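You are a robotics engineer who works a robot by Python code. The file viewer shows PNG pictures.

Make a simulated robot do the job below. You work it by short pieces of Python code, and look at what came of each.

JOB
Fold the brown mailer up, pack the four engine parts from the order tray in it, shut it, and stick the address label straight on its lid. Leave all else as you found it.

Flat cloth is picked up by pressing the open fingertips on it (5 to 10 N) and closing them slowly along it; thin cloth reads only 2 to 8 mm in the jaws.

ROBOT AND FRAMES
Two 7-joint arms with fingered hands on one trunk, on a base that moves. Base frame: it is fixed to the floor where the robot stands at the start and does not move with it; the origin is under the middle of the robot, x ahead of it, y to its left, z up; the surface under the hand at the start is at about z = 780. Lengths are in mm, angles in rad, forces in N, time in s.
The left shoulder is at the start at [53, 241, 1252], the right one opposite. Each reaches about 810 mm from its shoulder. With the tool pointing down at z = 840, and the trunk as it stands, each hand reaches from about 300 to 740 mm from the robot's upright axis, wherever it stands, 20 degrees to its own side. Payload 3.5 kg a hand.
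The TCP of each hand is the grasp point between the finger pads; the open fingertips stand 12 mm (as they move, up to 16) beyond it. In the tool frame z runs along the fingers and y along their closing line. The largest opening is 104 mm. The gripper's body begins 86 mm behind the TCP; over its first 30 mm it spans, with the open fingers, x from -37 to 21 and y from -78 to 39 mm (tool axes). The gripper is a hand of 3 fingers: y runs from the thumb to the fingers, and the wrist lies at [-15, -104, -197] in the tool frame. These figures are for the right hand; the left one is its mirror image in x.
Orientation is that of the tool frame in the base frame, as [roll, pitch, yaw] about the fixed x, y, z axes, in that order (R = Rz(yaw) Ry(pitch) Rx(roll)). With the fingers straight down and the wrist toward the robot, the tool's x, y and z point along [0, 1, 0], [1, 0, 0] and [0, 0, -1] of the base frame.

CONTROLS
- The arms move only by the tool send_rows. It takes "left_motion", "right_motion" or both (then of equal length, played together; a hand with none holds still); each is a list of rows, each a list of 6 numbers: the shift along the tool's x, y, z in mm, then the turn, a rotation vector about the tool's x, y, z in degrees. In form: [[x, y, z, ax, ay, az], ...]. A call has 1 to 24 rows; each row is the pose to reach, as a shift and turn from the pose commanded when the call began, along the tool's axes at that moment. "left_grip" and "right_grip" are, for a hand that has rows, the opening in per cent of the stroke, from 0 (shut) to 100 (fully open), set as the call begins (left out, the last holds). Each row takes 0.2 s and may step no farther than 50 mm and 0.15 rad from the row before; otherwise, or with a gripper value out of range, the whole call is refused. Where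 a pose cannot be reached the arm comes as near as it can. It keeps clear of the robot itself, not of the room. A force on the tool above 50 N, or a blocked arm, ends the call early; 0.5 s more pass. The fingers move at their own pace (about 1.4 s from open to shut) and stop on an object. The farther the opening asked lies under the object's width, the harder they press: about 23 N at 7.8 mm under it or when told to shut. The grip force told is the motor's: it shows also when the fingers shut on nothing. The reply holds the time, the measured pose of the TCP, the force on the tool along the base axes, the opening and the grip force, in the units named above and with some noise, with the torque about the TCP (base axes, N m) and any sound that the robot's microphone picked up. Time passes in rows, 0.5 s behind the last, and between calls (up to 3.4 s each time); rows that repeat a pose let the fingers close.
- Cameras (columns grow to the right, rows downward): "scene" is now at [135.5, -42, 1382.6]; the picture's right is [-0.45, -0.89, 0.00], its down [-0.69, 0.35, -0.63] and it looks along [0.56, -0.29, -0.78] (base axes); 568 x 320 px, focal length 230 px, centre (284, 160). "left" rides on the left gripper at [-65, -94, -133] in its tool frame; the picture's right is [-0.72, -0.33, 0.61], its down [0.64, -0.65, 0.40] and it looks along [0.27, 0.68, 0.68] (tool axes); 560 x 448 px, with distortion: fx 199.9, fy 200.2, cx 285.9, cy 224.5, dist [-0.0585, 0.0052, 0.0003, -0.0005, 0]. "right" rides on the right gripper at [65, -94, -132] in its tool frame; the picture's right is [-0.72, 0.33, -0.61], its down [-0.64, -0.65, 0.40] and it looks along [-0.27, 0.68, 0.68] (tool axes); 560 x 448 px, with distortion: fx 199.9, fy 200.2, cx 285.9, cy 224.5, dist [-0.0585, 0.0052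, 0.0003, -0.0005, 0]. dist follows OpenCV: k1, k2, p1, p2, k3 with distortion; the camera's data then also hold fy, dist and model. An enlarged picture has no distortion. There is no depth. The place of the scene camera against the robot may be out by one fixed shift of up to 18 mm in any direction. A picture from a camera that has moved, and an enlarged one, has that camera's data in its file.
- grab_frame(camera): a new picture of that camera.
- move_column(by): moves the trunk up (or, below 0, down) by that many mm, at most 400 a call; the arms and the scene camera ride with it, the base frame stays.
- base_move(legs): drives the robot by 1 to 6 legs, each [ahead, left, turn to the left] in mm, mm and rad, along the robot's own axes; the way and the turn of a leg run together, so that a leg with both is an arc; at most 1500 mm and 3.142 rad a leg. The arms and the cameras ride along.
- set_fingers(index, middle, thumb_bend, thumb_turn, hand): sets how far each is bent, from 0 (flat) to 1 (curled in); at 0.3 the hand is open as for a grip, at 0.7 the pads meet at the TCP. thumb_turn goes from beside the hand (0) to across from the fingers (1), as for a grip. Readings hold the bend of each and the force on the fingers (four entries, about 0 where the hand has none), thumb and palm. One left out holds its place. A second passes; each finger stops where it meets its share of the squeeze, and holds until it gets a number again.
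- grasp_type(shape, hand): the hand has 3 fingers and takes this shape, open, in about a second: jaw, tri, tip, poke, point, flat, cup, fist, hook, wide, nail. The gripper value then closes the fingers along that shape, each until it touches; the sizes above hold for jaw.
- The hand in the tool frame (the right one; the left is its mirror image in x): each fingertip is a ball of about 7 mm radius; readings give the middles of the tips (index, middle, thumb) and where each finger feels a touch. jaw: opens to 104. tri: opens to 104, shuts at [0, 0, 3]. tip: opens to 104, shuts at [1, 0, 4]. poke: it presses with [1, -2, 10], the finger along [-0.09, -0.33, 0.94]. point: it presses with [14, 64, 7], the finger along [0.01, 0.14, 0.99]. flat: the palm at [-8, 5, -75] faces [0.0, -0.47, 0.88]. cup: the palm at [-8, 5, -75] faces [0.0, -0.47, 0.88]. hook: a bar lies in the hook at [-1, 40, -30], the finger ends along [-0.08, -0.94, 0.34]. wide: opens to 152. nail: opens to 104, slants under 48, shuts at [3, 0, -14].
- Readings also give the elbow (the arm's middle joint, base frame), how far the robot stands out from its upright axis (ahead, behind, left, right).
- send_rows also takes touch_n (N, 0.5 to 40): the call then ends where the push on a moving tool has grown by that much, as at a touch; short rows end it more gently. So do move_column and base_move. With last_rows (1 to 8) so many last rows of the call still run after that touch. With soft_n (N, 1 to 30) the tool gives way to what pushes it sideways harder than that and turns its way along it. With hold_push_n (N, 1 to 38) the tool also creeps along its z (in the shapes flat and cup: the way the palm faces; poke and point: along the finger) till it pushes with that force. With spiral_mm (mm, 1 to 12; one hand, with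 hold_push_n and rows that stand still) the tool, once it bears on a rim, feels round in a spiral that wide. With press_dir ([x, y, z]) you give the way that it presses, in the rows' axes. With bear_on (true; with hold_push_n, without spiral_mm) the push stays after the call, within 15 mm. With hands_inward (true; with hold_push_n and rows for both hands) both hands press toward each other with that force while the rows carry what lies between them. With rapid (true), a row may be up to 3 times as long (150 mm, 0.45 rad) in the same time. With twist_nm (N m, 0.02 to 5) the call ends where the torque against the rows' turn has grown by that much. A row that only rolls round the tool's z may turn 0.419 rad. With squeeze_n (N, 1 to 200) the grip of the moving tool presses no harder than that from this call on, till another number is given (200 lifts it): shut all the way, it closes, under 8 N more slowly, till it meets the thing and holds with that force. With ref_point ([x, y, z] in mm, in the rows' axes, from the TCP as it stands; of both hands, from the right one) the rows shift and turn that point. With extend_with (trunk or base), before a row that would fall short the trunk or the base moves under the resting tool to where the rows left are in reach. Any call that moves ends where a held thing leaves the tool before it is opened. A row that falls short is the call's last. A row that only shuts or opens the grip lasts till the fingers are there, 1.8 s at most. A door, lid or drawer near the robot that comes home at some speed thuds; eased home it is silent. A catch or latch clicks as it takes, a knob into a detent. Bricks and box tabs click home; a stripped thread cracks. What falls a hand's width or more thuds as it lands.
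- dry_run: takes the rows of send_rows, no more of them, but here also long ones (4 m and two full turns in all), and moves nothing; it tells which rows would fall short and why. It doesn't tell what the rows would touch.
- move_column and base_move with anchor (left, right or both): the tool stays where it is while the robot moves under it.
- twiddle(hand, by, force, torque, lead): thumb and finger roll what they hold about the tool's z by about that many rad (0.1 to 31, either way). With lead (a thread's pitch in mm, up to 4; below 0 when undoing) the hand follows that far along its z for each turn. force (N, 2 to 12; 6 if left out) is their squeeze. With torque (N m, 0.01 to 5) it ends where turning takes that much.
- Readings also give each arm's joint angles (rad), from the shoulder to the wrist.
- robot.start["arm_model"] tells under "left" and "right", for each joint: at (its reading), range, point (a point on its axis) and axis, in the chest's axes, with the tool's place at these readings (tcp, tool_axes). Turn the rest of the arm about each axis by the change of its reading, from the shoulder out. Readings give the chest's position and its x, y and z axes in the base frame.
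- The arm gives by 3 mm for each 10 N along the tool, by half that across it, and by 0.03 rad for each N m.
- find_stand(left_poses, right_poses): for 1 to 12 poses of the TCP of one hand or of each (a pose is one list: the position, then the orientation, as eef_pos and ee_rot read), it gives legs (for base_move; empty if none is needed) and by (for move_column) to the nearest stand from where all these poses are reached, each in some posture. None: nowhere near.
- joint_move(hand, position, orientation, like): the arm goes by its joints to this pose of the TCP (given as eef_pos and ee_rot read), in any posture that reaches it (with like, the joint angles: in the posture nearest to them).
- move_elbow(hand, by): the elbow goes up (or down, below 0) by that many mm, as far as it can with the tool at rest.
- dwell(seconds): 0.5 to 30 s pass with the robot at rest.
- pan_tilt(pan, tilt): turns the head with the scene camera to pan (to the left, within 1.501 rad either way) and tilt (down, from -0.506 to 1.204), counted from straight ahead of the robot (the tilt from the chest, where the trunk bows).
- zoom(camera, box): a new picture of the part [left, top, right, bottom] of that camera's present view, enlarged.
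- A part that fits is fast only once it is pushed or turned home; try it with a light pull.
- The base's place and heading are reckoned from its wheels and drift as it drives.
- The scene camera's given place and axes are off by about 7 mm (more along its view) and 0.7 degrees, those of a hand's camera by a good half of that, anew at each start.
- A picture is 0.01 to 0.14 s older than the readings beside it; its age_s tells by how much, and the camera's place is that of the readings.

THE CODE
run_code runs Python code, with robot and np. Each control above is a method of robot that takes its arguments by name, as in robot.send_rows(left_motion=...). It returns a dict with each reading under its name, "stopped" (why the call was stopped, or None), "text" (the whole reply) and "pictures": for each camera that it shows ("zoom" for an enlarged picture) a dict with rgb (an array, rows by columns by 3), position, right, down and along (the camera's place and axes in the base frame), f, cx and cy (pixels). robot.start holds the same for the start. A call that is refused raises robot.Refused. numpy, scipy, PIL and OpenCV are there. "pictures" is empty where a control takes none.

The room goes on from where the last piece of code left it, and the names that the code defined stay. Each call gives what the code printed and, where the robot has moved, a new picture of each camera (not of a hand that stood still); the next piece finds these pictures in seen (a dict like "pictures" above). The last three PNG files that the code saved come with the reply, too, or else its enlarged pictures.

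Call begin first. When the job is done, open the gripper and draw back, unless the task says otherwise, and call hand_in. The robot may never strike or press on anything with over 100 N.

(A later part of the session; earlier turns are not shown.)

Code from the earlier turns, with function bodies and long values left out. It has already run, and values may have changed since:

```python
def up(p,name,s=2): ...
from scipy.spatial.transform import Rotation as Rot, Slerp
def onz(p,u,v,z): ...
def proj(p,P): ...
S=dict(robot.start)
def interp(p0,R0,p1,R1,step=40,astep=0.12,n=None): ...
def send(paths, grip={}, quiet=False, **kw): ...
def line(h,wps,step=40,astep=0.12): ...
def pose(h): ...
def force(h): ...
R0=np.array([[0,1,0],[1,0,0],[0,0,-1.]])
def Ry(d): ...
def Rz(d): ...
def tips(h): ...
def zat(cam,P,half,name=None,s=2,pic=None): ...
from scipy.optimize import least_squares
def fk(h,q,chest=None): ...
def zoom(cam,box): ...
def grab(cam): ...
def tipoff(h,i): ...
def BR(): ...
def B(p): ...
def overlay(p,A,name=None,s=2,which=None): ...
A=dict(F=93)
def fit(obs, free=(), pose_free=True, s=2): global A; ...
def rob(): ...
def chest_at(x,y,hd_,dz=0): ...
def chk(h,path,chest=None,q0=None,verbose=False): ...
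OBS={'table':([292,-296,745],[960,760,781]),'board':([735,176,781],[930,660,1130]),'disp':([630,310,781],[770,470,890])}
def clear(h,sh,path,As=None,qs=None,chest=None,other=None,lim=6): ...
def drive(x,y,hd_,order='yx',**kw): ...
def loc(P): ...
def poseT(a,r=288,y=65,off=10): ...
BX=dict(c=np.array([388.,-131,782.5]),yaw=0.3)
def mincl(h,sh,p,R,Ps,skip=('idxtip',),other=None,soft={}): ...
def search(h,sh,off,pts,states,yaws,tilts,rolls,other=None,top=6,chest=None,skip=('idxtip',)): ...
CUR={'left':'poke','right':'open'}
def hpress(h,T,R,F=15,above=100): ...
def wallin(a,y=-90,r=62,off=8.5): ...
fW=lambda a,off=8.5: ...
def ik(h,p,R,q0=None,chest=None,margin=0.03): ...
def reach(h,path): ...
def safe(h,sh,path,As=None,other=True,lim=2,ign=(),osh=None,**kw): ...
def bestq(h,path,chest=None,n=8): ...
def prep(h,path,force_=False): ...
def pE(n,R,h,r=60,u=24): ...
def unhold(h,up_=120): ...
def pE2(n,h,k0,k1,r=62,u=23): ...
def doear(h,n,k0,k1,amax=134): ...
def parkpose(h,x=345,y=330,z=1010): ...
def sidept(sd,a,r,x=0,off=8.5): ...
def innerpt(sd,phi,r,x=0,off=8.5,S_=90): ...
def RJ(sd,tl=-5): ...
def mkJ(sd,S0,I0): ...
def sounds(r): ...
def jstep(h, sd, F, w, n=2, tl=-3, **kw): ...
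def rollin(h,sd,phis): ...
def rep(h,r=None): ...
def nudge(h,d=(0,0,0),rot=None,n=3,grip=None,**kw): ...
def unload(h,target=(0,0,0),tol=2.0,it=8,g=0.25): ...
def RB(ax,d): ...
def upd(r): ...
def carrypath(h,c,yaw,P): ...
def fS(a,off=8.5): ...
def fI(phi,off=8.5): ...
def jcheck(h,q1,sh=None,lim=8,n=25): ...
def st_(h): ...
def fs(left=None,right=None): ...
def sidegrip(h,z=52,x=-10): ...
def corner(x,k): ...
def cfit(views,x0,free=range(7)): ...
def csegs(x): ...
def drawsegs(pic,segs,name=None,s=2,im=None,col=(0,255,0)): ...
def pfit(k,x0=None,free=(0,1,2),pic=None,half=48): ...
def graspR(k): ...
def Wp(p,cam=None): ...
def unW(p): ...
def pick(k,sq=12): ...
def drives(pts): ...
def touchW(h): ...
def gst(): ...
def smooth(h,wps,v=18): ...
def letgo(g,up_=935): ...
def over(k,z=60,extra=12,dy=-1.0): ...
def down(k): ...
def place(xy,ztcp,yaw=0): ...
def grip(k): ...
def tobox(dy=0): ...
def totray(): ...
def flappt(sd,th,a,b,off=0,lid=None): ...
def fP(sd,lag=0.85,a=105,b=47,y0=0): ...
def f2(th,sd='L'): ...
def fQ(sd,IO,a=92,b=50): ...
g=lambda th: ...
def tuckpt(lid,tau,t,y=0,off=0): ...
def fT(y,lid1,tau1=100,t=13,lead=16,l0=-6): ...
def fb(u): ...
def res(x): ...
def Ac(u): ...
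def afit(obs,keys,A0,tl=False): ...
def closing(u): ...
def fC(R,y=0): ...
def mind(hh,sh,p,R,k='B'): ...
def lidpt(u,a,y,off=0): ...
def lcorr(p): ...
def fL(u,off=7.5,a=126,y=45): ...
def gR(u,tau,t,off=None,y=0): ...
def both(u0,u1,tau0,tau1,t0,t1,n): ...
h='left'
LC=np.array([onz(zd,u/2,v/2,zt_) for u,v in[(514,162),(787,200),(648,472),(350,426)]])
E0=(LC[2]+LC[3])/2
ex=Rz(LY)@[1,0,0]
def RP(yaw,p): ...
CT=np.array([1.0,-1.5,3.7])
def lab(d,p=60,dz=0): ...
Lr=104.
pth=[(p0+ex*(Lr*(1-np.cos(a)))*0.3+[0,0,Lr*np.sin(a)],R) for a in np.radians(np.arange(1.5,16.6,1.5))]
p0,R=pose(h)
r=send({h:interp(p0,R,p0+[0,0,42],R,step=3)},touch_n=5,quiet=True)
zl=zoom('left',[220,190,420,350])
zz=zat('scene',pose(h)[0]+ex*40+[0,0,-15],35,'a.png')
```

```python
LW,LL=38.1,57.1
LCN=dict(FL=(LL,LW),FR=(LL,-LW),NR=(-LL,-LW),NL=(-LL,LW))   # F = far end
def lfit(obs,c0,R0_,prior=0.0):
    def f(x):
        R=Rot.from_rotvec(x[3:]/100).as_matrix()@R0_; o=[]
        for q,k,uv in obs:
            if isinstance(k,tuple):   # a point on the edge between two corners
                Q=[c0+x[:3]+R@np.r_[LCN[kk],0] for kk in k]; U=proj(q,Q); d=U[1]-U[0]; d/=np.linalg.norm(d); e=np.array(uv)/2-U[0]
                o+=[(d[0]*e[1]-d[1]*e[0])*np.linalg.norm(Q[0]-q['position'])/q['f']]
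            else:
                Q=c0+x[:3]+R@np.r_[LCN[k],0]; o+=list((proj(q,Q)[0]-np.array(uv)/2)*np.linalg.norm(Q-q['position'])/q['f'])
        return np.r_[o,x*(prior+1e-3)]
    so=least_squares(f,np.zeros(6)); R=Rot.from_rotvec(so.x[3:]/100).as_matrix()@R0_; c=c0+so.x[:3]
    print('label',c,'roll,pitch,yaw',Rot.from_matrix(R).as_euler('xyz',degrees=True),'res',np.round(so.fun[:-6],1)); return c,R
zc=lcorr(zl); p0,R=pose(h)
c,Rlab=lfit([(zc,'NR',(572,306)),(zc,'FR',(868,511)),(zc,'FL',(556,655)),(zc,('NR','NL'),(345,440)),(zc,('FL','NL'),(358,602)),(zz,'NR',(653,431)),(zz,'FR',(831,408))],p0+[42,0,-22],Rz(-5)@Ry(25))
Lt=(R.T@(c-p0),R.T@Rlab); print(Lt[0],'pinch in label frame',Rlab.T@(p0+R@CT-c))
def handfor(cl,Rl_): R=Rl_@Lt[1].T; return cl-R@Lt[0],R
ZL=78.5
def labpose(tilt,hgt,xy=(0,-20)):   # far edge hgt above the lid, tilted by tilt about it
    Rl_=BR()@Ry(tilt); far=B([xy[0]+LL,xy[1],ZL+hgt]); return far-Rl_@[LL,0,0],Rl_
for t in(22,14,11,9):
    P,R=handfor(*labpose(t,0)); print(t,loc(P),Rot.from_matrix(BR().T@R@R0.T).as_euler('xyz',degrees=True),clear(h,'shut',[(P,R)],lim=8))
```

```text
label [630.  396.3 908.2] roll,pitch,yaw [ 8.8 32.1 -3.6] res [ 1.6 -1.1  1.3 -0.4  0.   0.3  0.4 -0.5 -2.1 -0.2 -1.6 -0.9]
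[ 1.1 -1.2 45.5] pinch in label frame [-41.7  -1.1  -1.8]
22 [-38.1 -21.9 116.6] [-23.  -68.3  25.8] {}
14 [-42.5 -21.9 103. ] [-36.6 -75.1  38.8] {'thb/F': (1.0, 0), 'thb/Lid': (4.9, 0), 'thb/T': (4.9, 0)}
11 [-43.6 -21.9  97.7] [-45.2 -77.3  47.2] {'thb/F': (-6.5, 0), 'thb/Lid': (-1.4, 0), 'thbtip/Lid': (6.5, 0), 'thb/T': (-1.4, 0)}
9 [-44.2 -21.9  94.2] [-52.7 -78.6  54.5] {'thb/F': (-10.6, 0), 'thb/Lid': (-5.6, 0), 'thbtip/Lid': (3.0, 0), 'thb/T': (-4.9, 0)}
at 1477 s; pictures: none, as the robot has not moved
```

```python
IO=tipoff('right',0)
PL=handfor(*labpose(16,0)); PL2=handfor(*labpose(16,45)); PL3=(PL[0]+BR()@[-45,0,8],PL[1])
def pinpose(yaw,xy=(44,-20),z=ZL+12): R=BR()@Rz(yaw)@R0; return B([xy[0],xy[1],z])-R@IO,R
for xr,yr,hdg,dz in((-200,-100,9,0),(-200,-150,9,-60),(-180,-100,20,-60),(-200,-60,20,0),(-220,-150,20,-60),(-170,-180,9,-60),(-200,-220,25,-60)):
    ch=chest_at(xr,yr,hdg,dz); o=bestq('left',[PL2,PL,PL3],chest=ch,n=4)
    s_=[(a[0],a[1],np.round(a[2][1],1).tolist(),np.round(fk('left',a[2][1],ch)[2][3]).tolist()) for a in o[:1]]
    rr=[]
    for yaw in(20,50):
        P,R=pinpose(yaw); o=bestq('right',[(P+[0,0,60],R),(P,R),pinpose(yaw,(-45,-20))],chest=ch,n=3); rr.append([(a[0],a[1],round(a[2][1][3],2)) for a in o[:1]])
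    print((xr,yr,hdg,dz),s_,rr)
```

```text
(-200, -100, 9, 0) [(np.float64(0.0), np.float64(0.38), [0.6, -0.0, -1.2, 1.1, -1.6, -1.3, 2.1], [-15.0, 142.0, 933.0])] [[(np.float64(0.0), np.float64(0.72), np.float64(1.35))], [(np.float64(0.0), np.float64(0.69), np.float64(1.04))]]
(-200, -150, 9, -60) [(np.float64(0.0), np.float64(0.57), [0.6, 0.2, -1.1, 1.5, -1.6, -1.2, 1.9], [-33.0, 147.0, 867.0])] [[(np.float64(0.0), np.float64(0.59), np.float64(1.27))], [(np.float64(0.0), np.float64(0.58), np.float64(0.98))]]
(-180, -100, 20, -60) [(np.float64(0.0), np.float64(0.3), [0.7, -0.1, -1.3, 1.2, -1.5, -1.3, 2.0], [-23.0, 152.0, 886.0])] [[(np.float64(0.0), np.float64(0.38), np.float64(1.77))], [(np.float64(0.0), np.float64(0.55), np.float64(1.54))]]
(-200, -60, 20, 0) [(np.float64(5.6), np.float64(0.03), [0.8, -0.4, -1.6, 0.6, 1.7, 1.4, -0.8], [-17.0, 119.0, 978.0])] [[(np.float64(0.0), np.float64(0.44), np.float64(1.7))], [(np.float64(0.0), np.float64(0.65), np.float64(1.43))]]
(-220, -150, 20, -60) [(np.float64(0.0), np.float64(0.35), [0.8, -0.1, -1.3, 1.1, -1.5, -1.2, 2.1], [-45.0, 126.0, 901.0])] [[(np.float64(0.0), np.float64(0.64), np.float64(1.46))], [(np.float64(0.0), np.float64(0.81), np.float64(1.2))]]
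(-170, -180, 9, -60) [(np.float64(0.0), np.float64(0.67), [0.5, 0.3, -1.0, 1.6, -1.6, -1.1, 1.9], [-38.0, 143.0, 858.0])] [[(np.float64(0.0), np.float64(0.53), np.float64(1.32))], [(np.float64(0.0), np.float64(0.57), np.float64(1.09))]]
(-200, -220, 25, -60) [(np.float64(0.0), np.float64(0.47), [0.8, 0.1, -1.3, 1.2, -1.5, -1.1, 2.1], [-66.0, 101.0, 896.0])] [[(np.float64(0.0), np.float64(0.64), np.float64(1.44))], [(np.float64(0.0), np.float64(0.79), np.float64(1.26))]]
at 1477 s; pictures: none, as the robot has not moved
```

```python
import inspect
print(rob(),pose('left'),pose('right'),Lt,BX,A,ZL)
g=grab('scene');up(g,'s.png')
g2=grab('left');up(g2,'l.png')
```

```text
[-127.2  149.8   -0.2] (array([591.1, 396.9, 931.9]), array([[ 0. ,  0.5,  0.9],
       [ 1. , -0. , -0. ],
       [ 0. ,  0.9, -0.5]])) (array([336.4,  17.2, 974.3]), array([[-0.8,  0.6,  0. ],
       [ 0.6,  0.8,  0. ],
       [ 0. ,  0. , -1. ]])) (array([ 1.1, -1.2, 45.5]), array([[-0. ,  1. , -0.2],
       [-0. ,  0.2,  1. ],
       [ 1. ,  0. ,  0. ]])) {'c': array([410.1,  15.3, 782.5]), 'yaw': 9.084210942270845} {'F': 85.91089421925484, 'B': 87, 'Lid': 94, 'T': 88, 'FR': 90, 'FL': 91, 'BL': 91, 'BR': 90, 'SR': 90, 'IR': 180, 'SL': 90, 'IL': 180, 'DL': 91, 'DR': 97} 78.5
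at 1477 s; pictures: s.png, l.png
```

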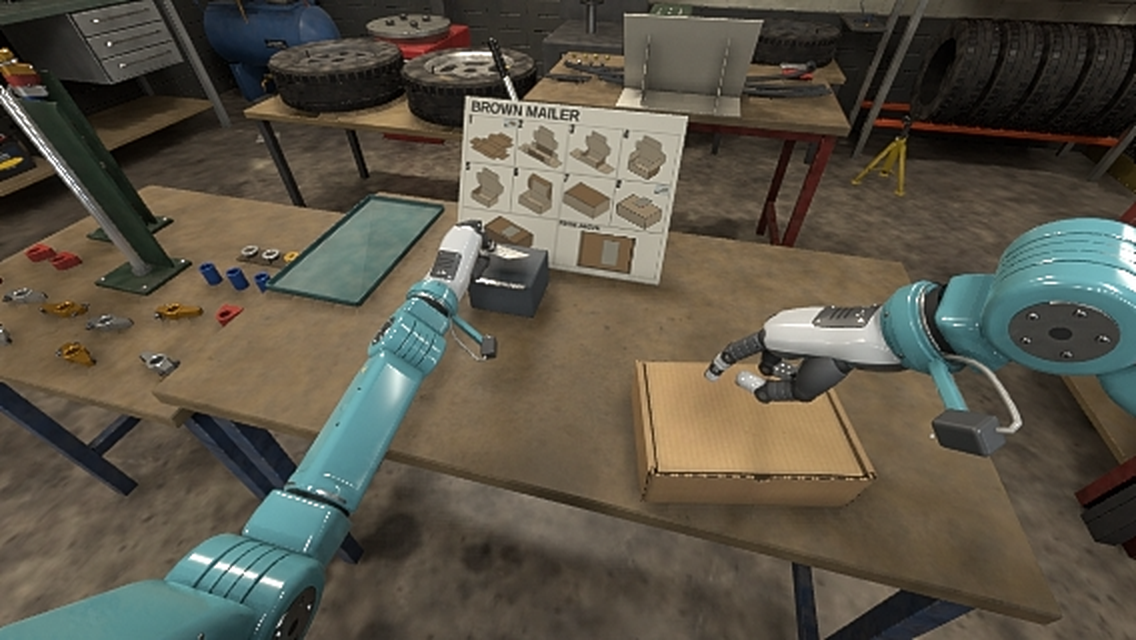

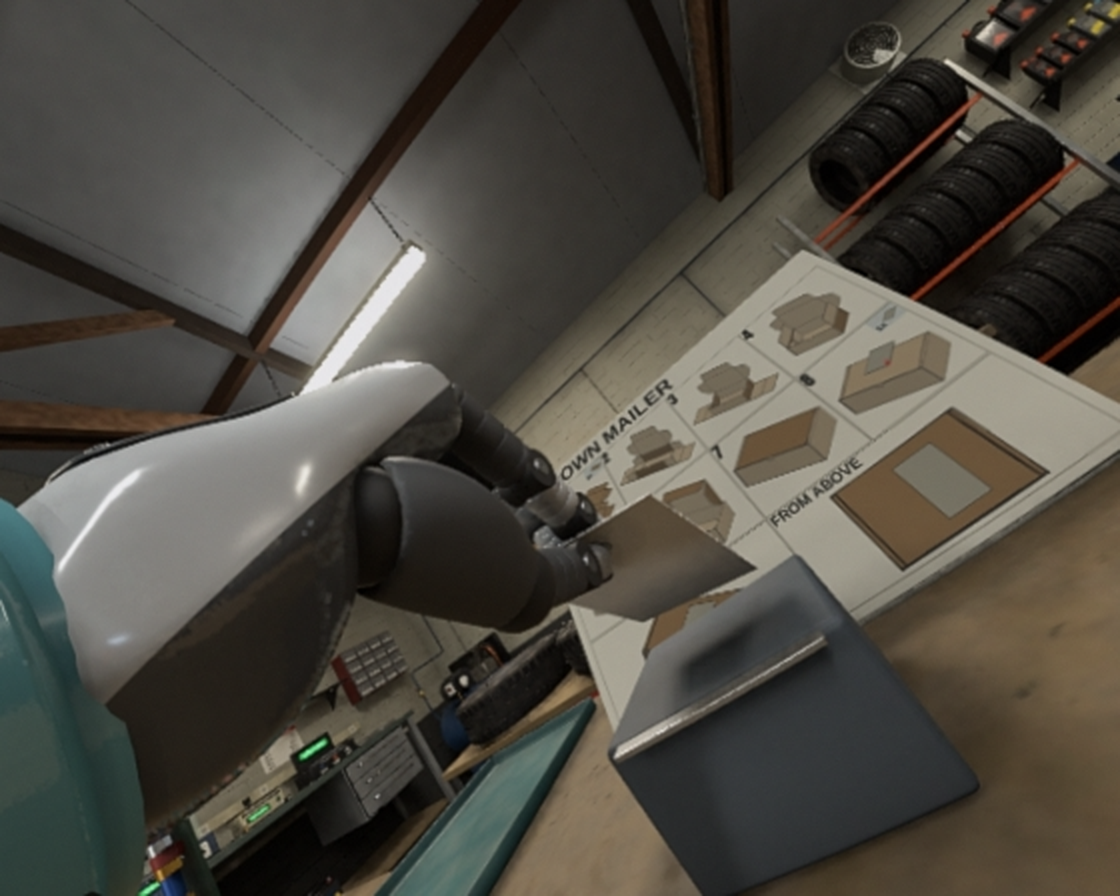

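```python
z=zoom('scene',[270,80,350,145]);up(z,'z1.png')
for t in (16,20):
    c,Rl=labpose(t,0); p,R=handfor(c,Rl); print(t,c,p,R.round(2))
print(pinpose(35))
import dis
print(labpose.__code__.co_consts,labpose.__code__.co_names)
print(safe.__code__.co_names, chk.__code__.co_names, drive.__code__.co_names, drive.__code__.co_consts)
print(chest_at(-200,-150,9,-60))
print(OBS)
```

```text
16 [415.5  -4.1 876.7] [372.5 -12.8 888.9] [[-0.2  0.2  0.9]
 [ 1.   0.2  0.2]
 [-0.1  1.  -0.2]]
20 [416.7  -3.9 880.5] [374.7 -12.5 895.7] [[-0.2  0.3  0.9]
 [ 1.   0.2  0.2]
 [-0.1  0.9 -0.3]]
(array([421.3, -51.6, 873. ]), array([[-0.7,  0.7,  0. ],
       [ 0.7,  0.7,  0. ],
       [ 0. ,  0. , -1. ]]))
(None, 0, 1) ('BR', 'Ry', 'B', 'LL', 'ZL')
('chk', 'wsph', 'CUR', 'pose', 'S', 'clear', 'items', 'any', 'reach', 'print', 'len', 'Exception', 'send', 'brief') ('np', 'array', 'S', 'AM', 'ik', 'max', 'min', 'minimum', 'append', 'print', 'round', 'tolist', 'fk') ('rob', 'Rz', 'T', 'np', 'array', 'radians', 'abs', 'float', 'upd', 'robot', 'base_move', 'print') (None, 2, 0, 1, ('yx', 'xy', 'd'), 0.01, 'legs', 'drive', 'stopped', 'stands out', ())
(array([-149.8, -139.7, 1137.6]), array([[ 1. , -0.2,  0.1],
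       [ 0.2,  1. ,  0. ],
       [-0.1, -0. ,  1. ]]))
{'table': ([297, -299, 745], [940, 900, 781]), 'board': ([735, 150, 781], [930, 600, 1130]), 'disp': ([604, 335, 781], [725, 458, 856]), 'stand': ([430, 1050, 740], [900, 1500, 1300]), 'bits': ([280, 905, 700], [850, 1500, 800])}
at 1477 s; pictures: z1.png
```

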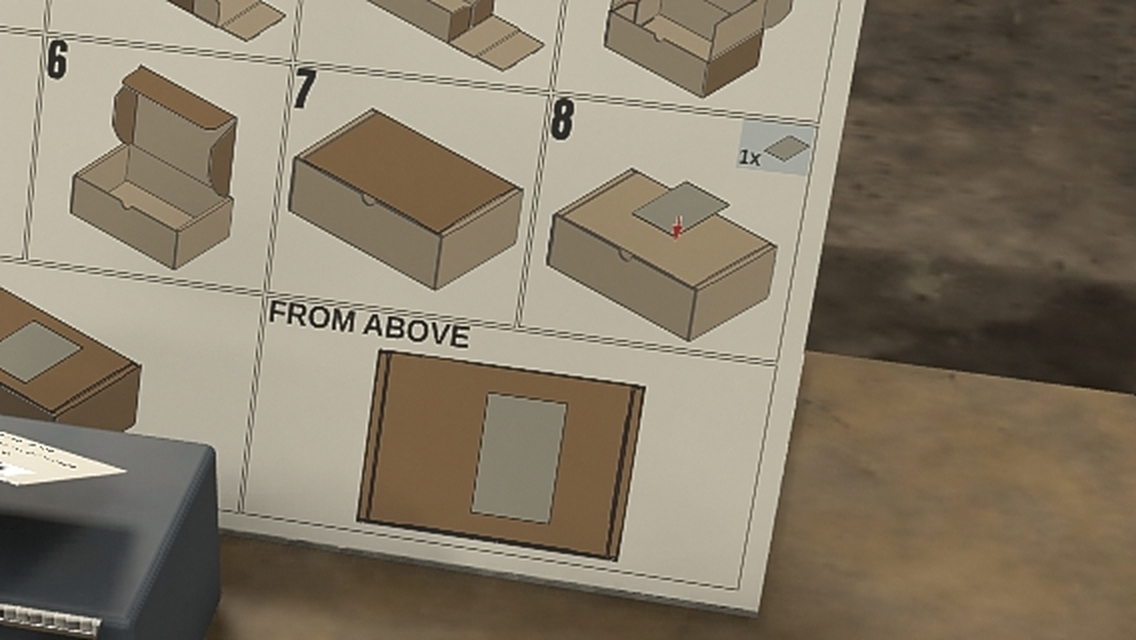

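```python
p,R=pose('left')
c1,Rl1=labpose(18,0)
# keep yaw ~0 relative to robot now, tilt 18
Rl1=Rz(-BX['yaw'])@Rl1
_,R1=handfor(c1,Rl1)
path=line('left',[(p+[-5,0,40],R),(p+[-40,0,70],R1)],step=15,astep=0.05)
print(len(path))
safe('left','shut',path)
upd(robot.pan_tilt(pan=-1.2,tilt=0.9))
g=grab('scene');up(g,'s.png')
g2=grab('left');up(g2,'l.png')
```

```text
10
at 1482 s; pictures: scene, left, s.png, l.png
```

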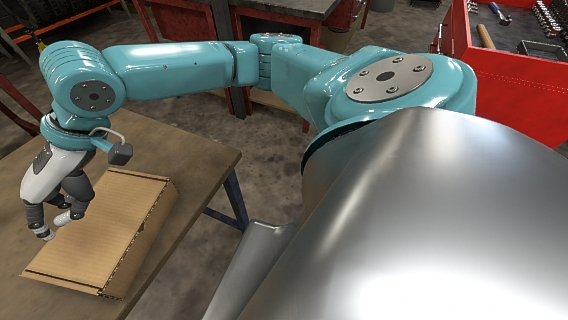

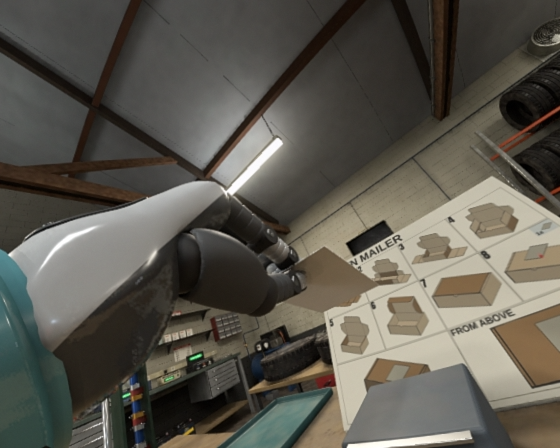

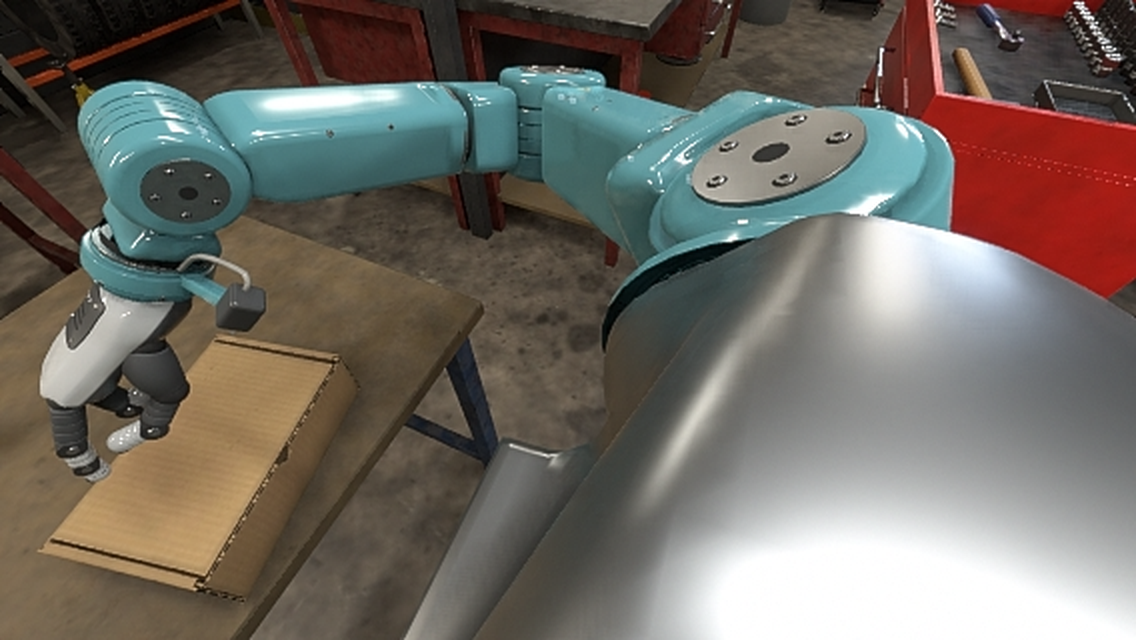

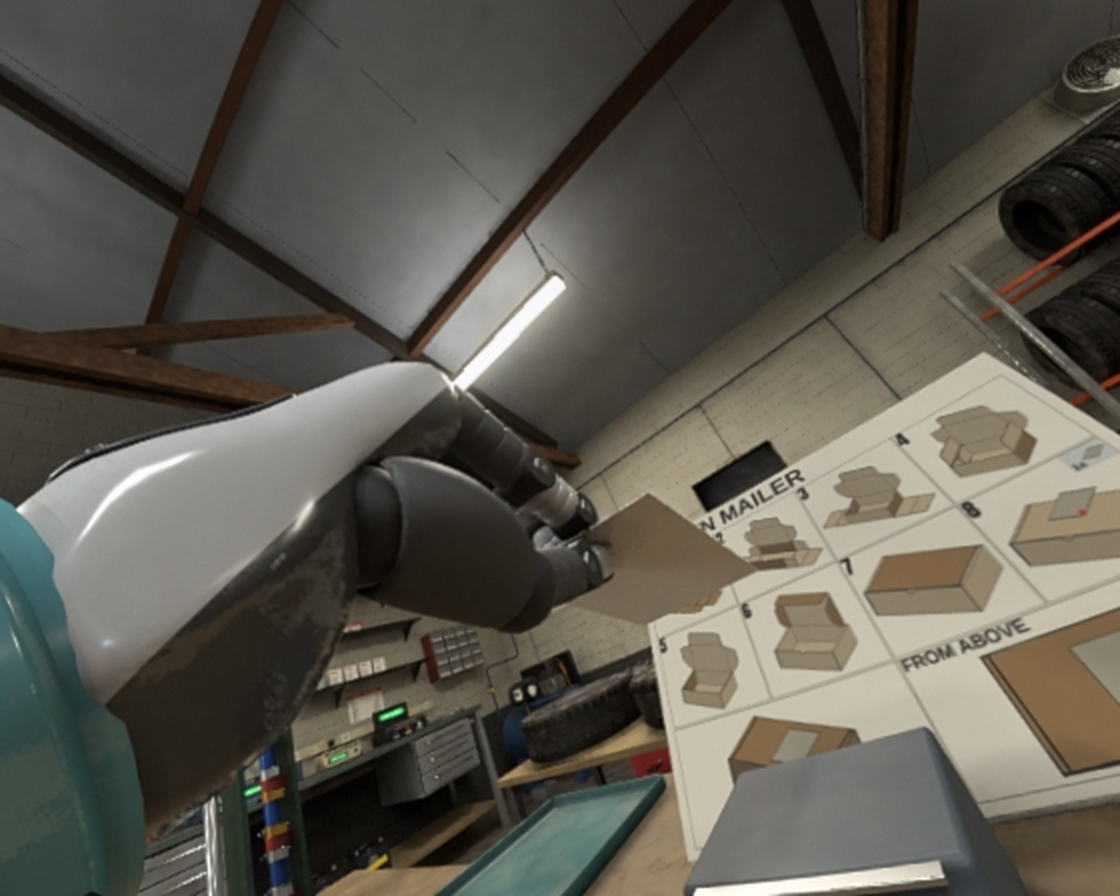

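```python
gA=g
for z in (1100,1000,900,800): print(z,onz(g,935/2,97/2,z),onz(g,1135/2,123/2,z),onz(g,640/2,38/2,z))
print(onz(g,610/2,265/2,0),onz(g,480/2,237/2,0))
print(S.keys())
for k in S:
    if 'elbow' in k or 'stand' in k: print(k,S[k])
drive(-150,30,0,order='d')
g=grab('scene');up(g,'s.png')
```

```text
1100 [-210.4 -498.8 1100. ] [-383.3 -511.5 1100. ] [ 108.7 -532.  1100. ]
1000 [-290.7 -749.  1000. ] [-539.4 -767.2 1000. ] [ 168.5 -796.7 1000. ]
900 [-370.9 -999.2  900. ] [ -695.5 -1022.9   900. ] [  228.4 -1061.4   900. ]
800 [ -451.1 -1249.3   800. ] [ -851.6 -1278.7   800. ] [  288.3 -1326.2   800. ]
[  282.3 -1225.9     0. ] [  851.2 -1186.5     0. ]
dict_keys(['stopped', 'text', 'time', 'left_eef_pos', 'left_ee_rot', 'left_force', 'left_ft_torque', 'left_width', 'left_finger_force', 'left_shape', 'left_bend', 'left_finger forces', 'left_fingertips', 'left_joint angles', 'left_elbow', 'right_eef_pos', 'right_ee_rot', 'right_force', 'right_ft_torque', 'right_width', 'right_finger_force', 'right_shape', 'right_bend', 'right_finger forces', 'right_fingertips', 'right_joint angles', 'right_elbow', 'trunk travel left (down, up)', 'robot x, y, heading', 'stands out', 'chest position', 'chest axes', 'head pan, tilt', 'pictures', 'arm_model', "right joints allow a turn about the tool's z of", "left joints allow a turn about the tool's z of", 'left_mean force', 'right_mean force', 'right hand out of reach, approached as far as the arm can', 'left_touch', 'stopped in row 5 (left hand)', 'stopped in row 7 (left hand)', 'left_still pressing with', 'stopped in row 14 (right hand)', 'right_touch', 'stopped in row 9 (right hand)', 'stopped in row 15 (left hand)', 'stopped in row 10 (left hand)', 'stopped in row 5 (right hand)', 'left hand out of reach, approached as far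 as the arm can', 'right_still pressing with', 'heard', 'stopped in row 4 (left hand)', 'stopped in row 3 (left hand)', 'stopped in row 8 (left hand)', 'stopped in row 6 (left hand)', 'stopped in row 9 (left hand)', 'stopped in row 11 (left hand)'])
left_elbow [233.4, 88.1, 917.9]
right_elbow [113.4, -555.7, 1103.1]
stands out [690.0, 240.0, 301.0, 525.0]
drive None [-146.    32.8   -0.6] [690.0, 240.0, 301.0, 525.0]
at 1484 s; pictures: scene, right, left, s.png
```

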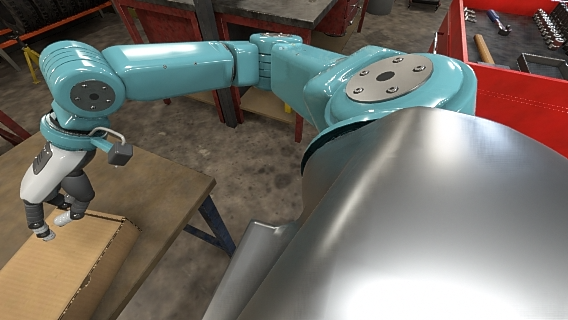

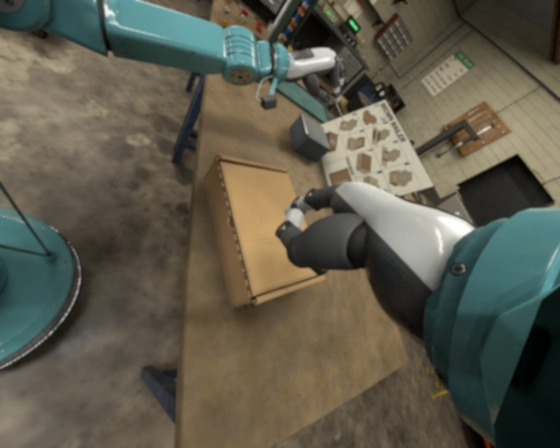

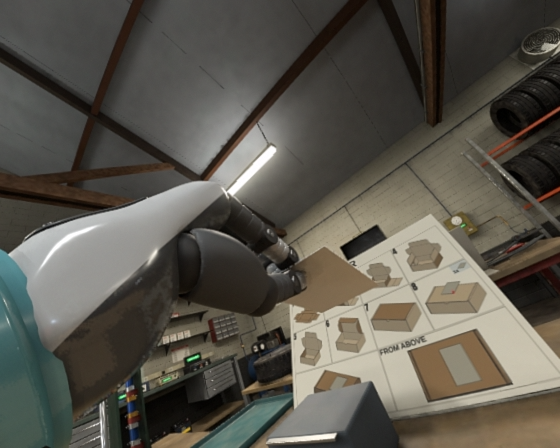

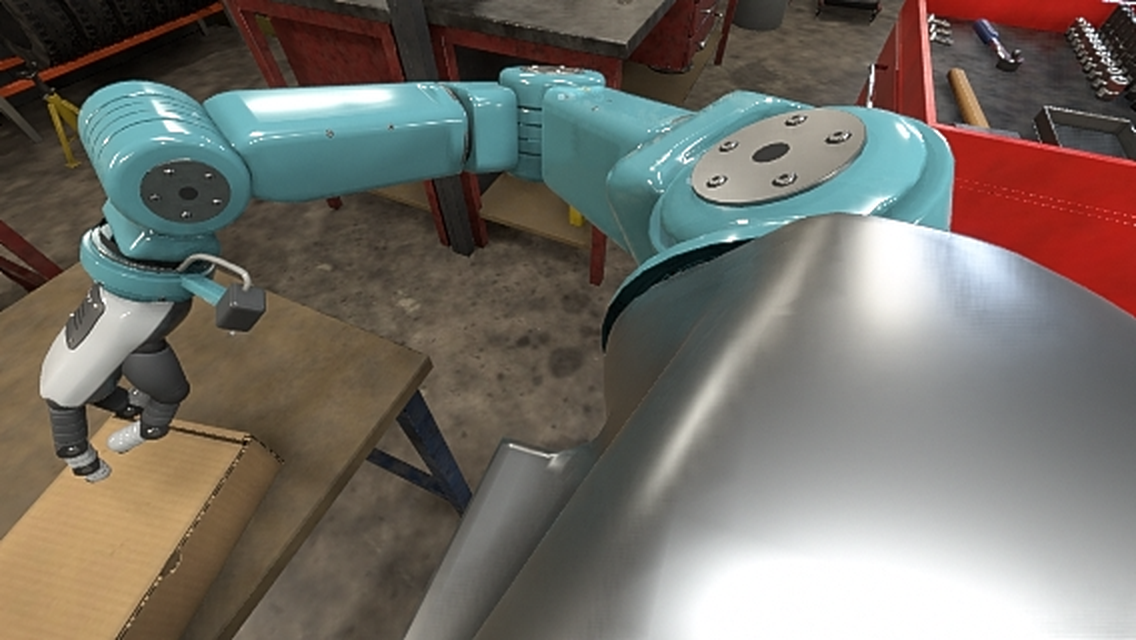

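```python
for z in (1000,950,900,850,800): print(z,onz(gA,1135/2,123/2,z),onz(g,1135/2,160/2,z),'|',onz(gA,935/2,97/2,z),onz(g,930/2,123/2,z),'|',onz(gA,1010/2,43/2,z),onz(g,1010/2,62/2,z))
```

```text
1000 [-539.4 -767.2 1000. ] [-532.  -777.7 1000. ] | [-290.7 -749.  1000. ] [-300.6 -783.1 1000. ] | [ -431.2 -1007.5  1000. ] [ -440.8 -1040.2  1000. ]
950 [-617.4 -895.1  950. ] [-605.4 -889.3  950. ] | [-330.8 -874.1  950. ] [-338.7 -895.6  950. ] | [ -492.8 -1172.    950. ] [ -500.3 -1191.9   950. ]
900 [ -695.5 -1022.9   900. ] [ -678.8 -1000.9   900. ] | [-370.9 -999.2  900. ] [ -376.8 -1008.    900. ] | [ -554.3 -1336.5   900. ] [ -559.8 -1343.5   900. ]
850 [ -773.6 -1150.8   850. ] [ -752.2 -1112.5   850. ] | [ -411.  -1124.2   850. ] [ -414.9 -1120.4   850. ] | [ -615.9 -1501.    850. ] [ -619.3 -1495.2   850. ]
800 [ -851.6 -1278.7   800. ] [ -825.6 -1224.1   800. ] | [ -451.1 -1249.3   800. ] [ -453.  -1232.9   800. ] | [ -677.4 -1665.6   800. ] [ -678.8 -1646.9   800. ]
at 1484 s; pictures: none, as the robot has not moved
```

```python
drive(-200,-150,9,order='d')
upd(robot.pan_tilt(pan=0.25,tilt=0.8))
print(pose('left'),pose('right'))
g=grab('scene');up(g,'s.png')
zz=zat('scene',B((0,0,50)),200,'z1.png')
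overlay(zz,A,'z2.png')
```

```text
drive None [-202.7 -149.6    8.9] [690.0, 240.0, 301.0, 525.0]
(array([ 426.4,  203.9, 1000.8]), array([[-0.2,  0.2,  0.9],
       [ 1. ,  0.2,  0.2],
       [-0.1,  0.9, -0.3]])) (array([ 275.9, -206.3,  974.9]), array([[-0.9,  0.5,  0. ],
       [ 0.5,  0.9,  0. ],
       [-0. ,  0. , -1. ]]))
at 1488 s; pictures: scene, right, left, s.png, z1.png, z2.png
```

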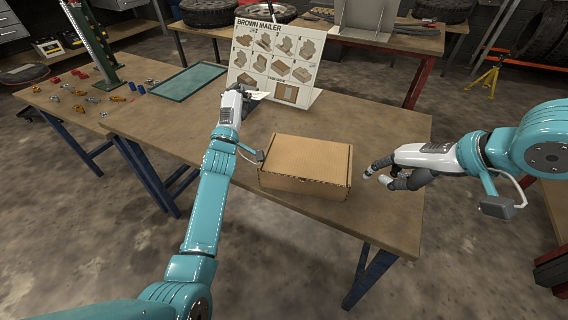

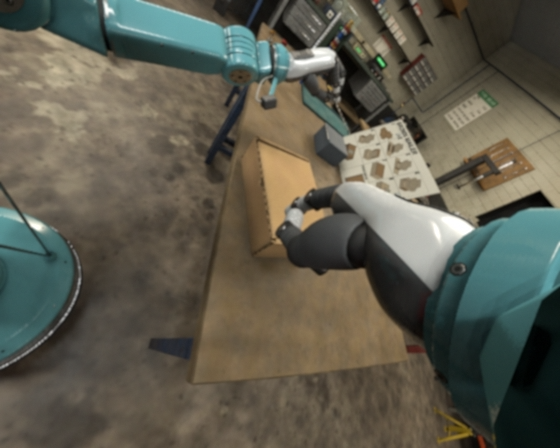

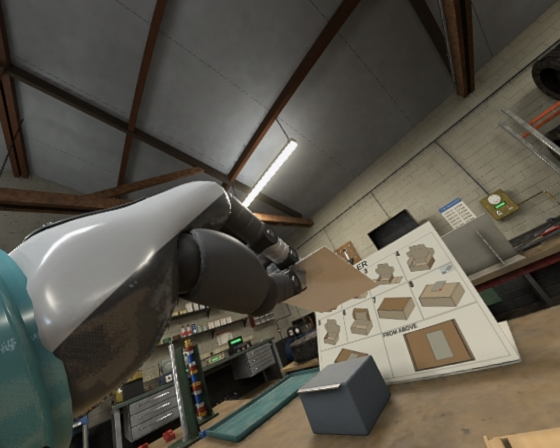

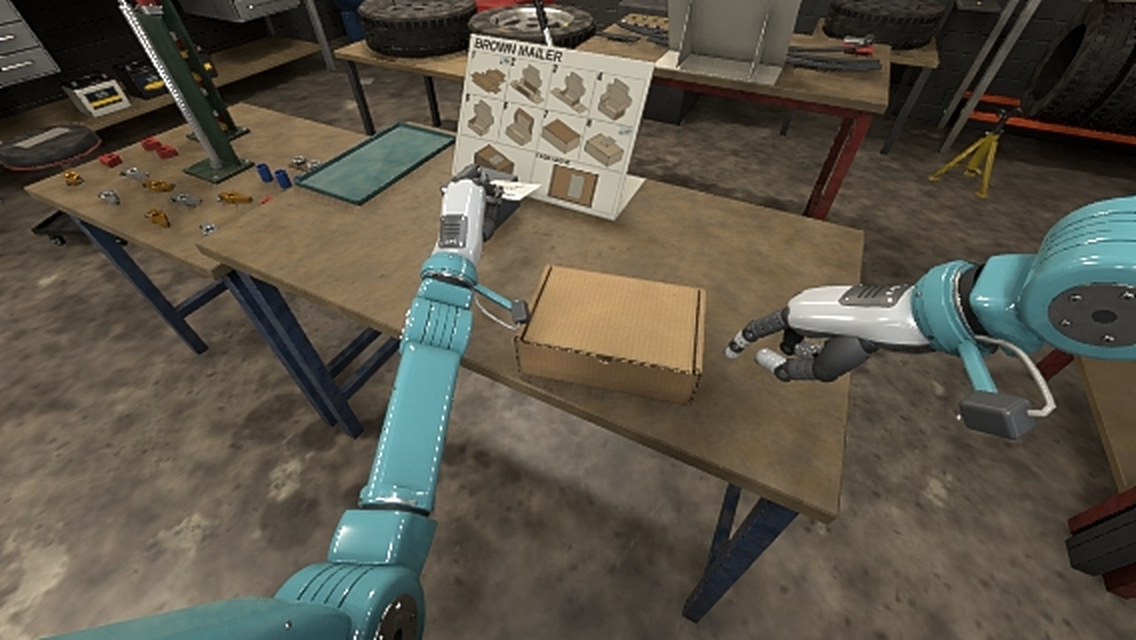

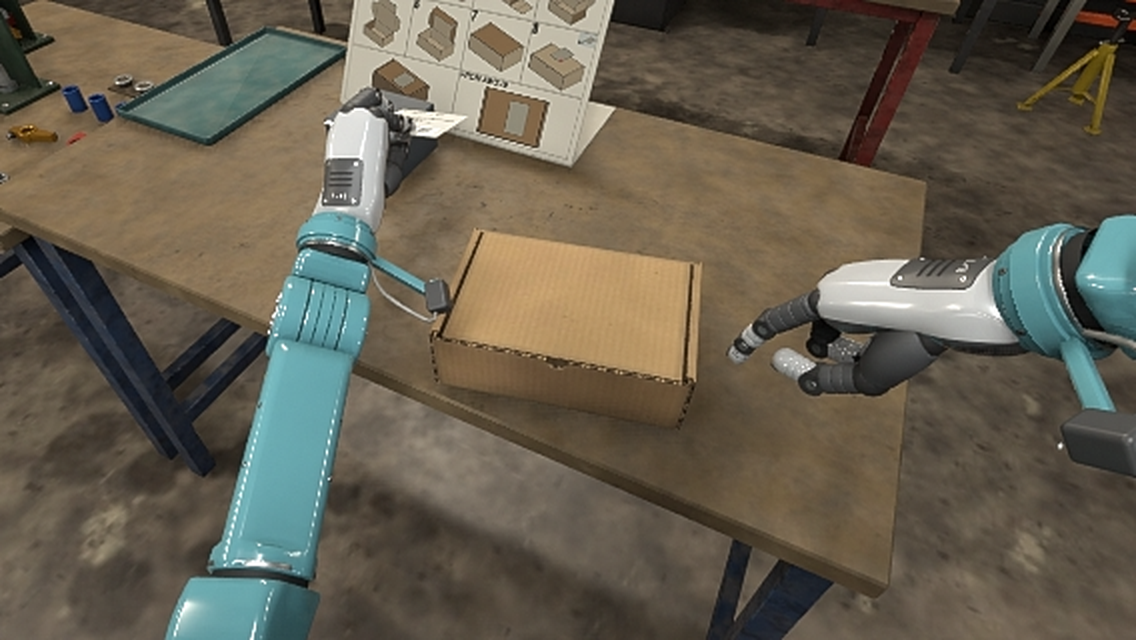

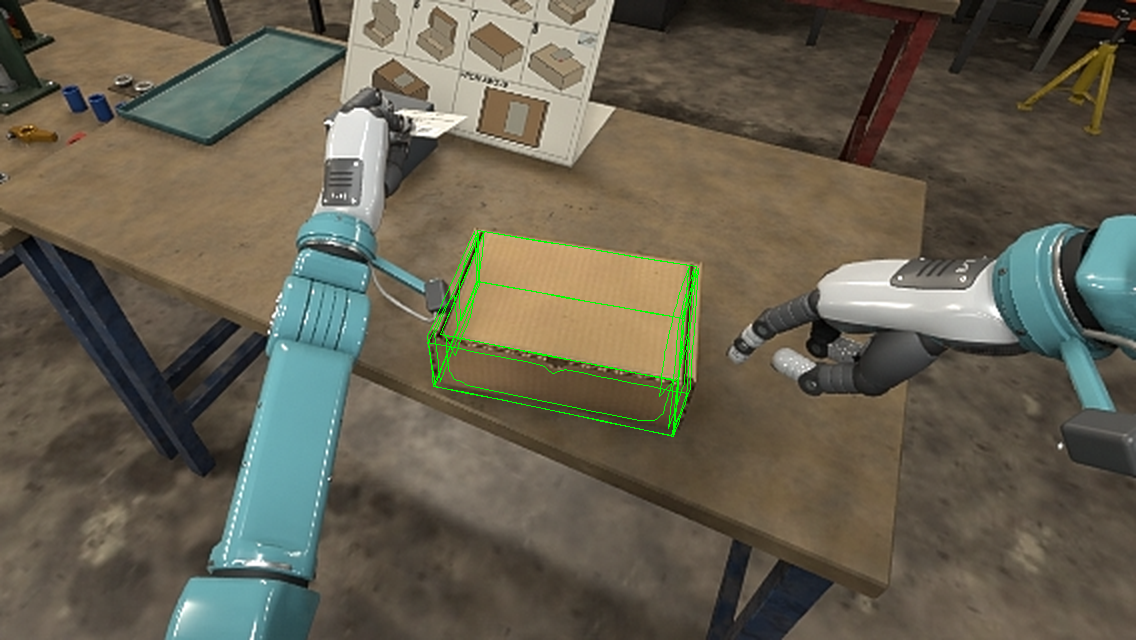

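```python
r=upd(robot.move_column(by=-60,anchor='both'))
print(S['stopped'],S['trunk travel left (down, up)'],pose('left')[0],pose('right')[0])
upd(robot.pan_tilt(pan=0.15,tilt=0.75))
zz=zat('scene',B((0,0,50)),75,'z1.png')
overlay(zz,A,'z2.png')
```

```text
None [-232.0, 523.0] [ 426.4  203.8 1001.4] [ 275.7 -206.8  975.5]
at 1491 s; pictures: scene, z1.png, z2.png
```

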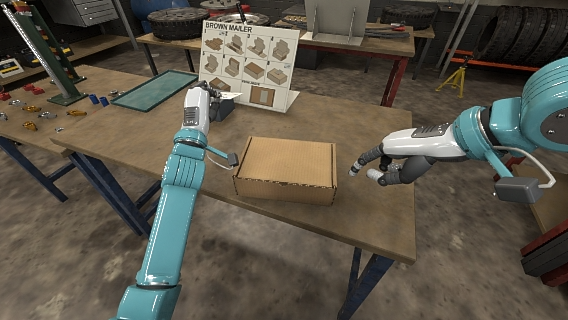

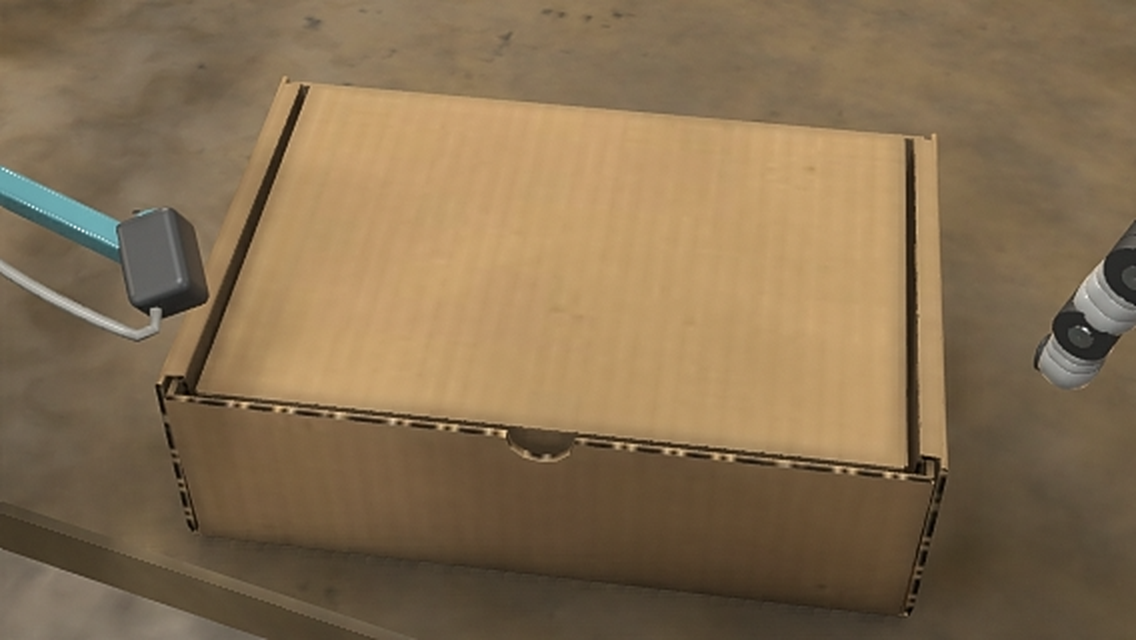

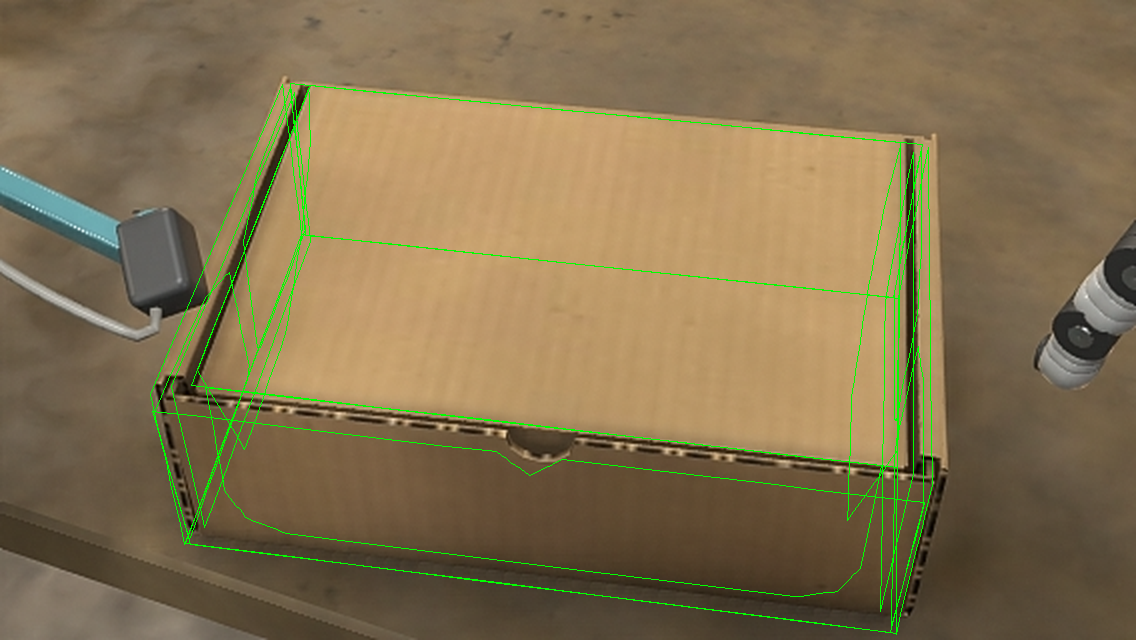

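```python
A['F']=89
print(fit([(zz,'F',(-77,123),(168,397)),(zz,'F',(-77,-123),(932,480)),(zz,'base',(-82,125),(193,530)),(zz,'base',(-82,-125),(907,614)),(zz,'F',(-66.5,0),(541,459))],free=('F',)))
print(BX,A)
overlay(zz,A,'z2.png')
LC=[(196,391),(907,467),(905,137),(308,85)]
for uv in LC: print(loc(onz(zz,uv[0]/2,uv[1]/2,BX['c'][2]+ZL)))
print(loc(onz(zz,285/2,78/2,BX['c'][2]+ZL+2)),loc(onz(zz,934/2,135/2,BX['c'][2]+ZL+2)))
```

```text
fit [417.3  14.8 782.5] 9.67 {'F': 86.5} res [-0.5  0.   0.2  0.2  1.4  0.5 -1.2  0.   0.1 -0.4]
None
{'c': array([417.3,  14.8, 782.5]), 'yaw': 9.666146772360339} {'F': 86.54445393131805, 'B': 87, 'Lid': 94, 'T': 88, 'FR': 90, 'FL': 91, 'BL': 91, 'BR': 90, 'SR': 90, 'IR': 180, 'SL': 90, 'IL': 180, 'DL': 91, 'DR': 97}
[-84.2 113.7  78.5]
[ -83.7 -114.9   78.5]
[  80.1 -115.6   78.5]
[ 79.1 116.3  78.5]
[ 79.7 125.5  80.5] [  80.4 -126.2   80.5]
at 1491 s; pictures: z2.png
```

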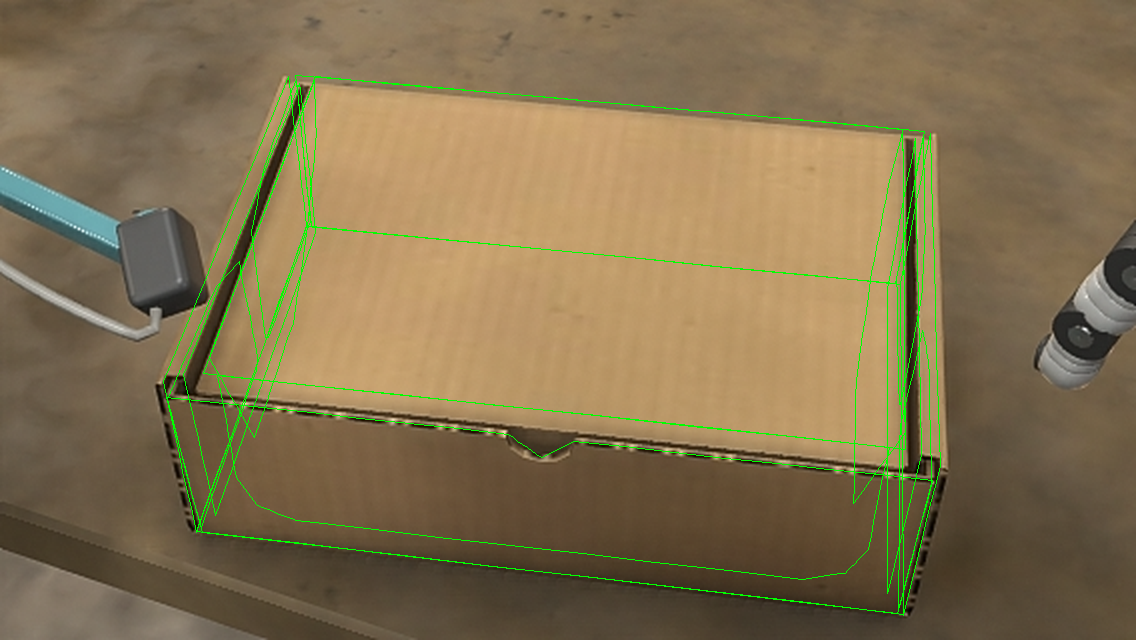

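```python
BX['yaw']+=0.2
TXY=(-2,-20)
c,Rl=labpose(17,30,TXY); p1,R1=handfor(c,Rl)
p,R=pose('left')
path=line('left',[(np.array([p1[0],p1[1],p[2]-10]),R1),(p1,R1)],step=20,astep=0.05)
print(len(path),p1)
c0,Rl0=labpose(17,0,TXY); p0,R0f=handfor(c0,Rl0)
print(chk('left',path+interp(p1,R1,p0,R0f,step=10)+interp(p0,R0f,p0-R0f[:,2]*50,R0f,step=10)))
safe('left','shut',path)
print(pose('left')[0])
zz=zat('scene',B((0,0,80)),75,'z1.png')
gl=grab('left');up(gl,'l.png')
```

```text
16 [378.6 -14.1 920.7]
(np.float64(0.0), np.float64(0.56), array([[ 0.5,  0.2, -0.2,  1.8, -1.1, -0.4,  1.4],
       [ 0.5,  0.3, -0.4,  1.8, -1.2, -0.6,  1.5],
       [ 0.5,  0.3, -0.5,  1.8, -1.2, -0.7,  1.6],
       [ 0.5,  0.4, -0.6,  1.9, -1.2, -0.8,  1.6],
       [ 0.6,  0.4, -0.6,  1.9, -1.2, -0.8,  1.6],
       [ 0.6,  0.3, -0.7,  1.9, -1.2, -0.9,  1.6],
       [ 0.6,  0.3, -0.8,  1.9, -1.2, -0.9,  1.6],
       [ 0.6,  0.3, -0.8,  1.9, -1.3, -1. ,  1.6],
       [ 0.6,  0.3, -0.9,  1.9, -1.3, -1. ,  1.5],
       [ 0.6,  0.2, -0.9,  1.8, -1.3, -1.1,  1.5],
       [ 0.6,  0.2, -0.9,  1.8, -1.3, -1.1,  1.5],
       [ 0.7,  0.2, -1. ,  1.8, -1.3, -1.1,  1.5],
       [ 0.6,  0.2, -1. ,  1.8, -1.4, -1.1,  1.6],
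       [ 0.6,  0.2, -1. ,  1.7, -1.4, -1.1,  1.7],
       [ 0.6,  0.2, -1. ,  1.7, -1.5, -1.2,  1.7],
       [ 0.6,  0.2, -1. ,  1.6, -1.5, -1.2,  1.8],
       [ 0.6,  0.2, -1. ,  1.6, -1.5, -1.2,  1.8],
       [ 0.6,  0.2, -1.1,  1.5, -1.5, -1.2,  1.8],
       [ 0.6,  0.2, -1.1,  1.5, -1.5, -1.2,  1.9],
       [ 0.6,  0.2, -1.1,  1.5, -1.5, -1.2,  1.9],
       [ 0.6,  0.2, -1.1,  1.6, -1.6, -1.2,  1.8],
       [ 0.5,  0.2, -1.1,  1.6, -1.6, -1.2,  1.8],
       [ 0.5,  0.2, -1.1,  1.6, -1.6, -1.2,  1.8],
       [ 0.5,  0.2, -1.1,  1.7, -1.6, -1.2,  1.8],
       [ 0.5,  0.2, -1.1,  1.7, -1.6, -1.2,  1.8]]))
[380.7 -13.  920.1]
at 1496 s; pictures: scene, left, z1.png, l.png
```

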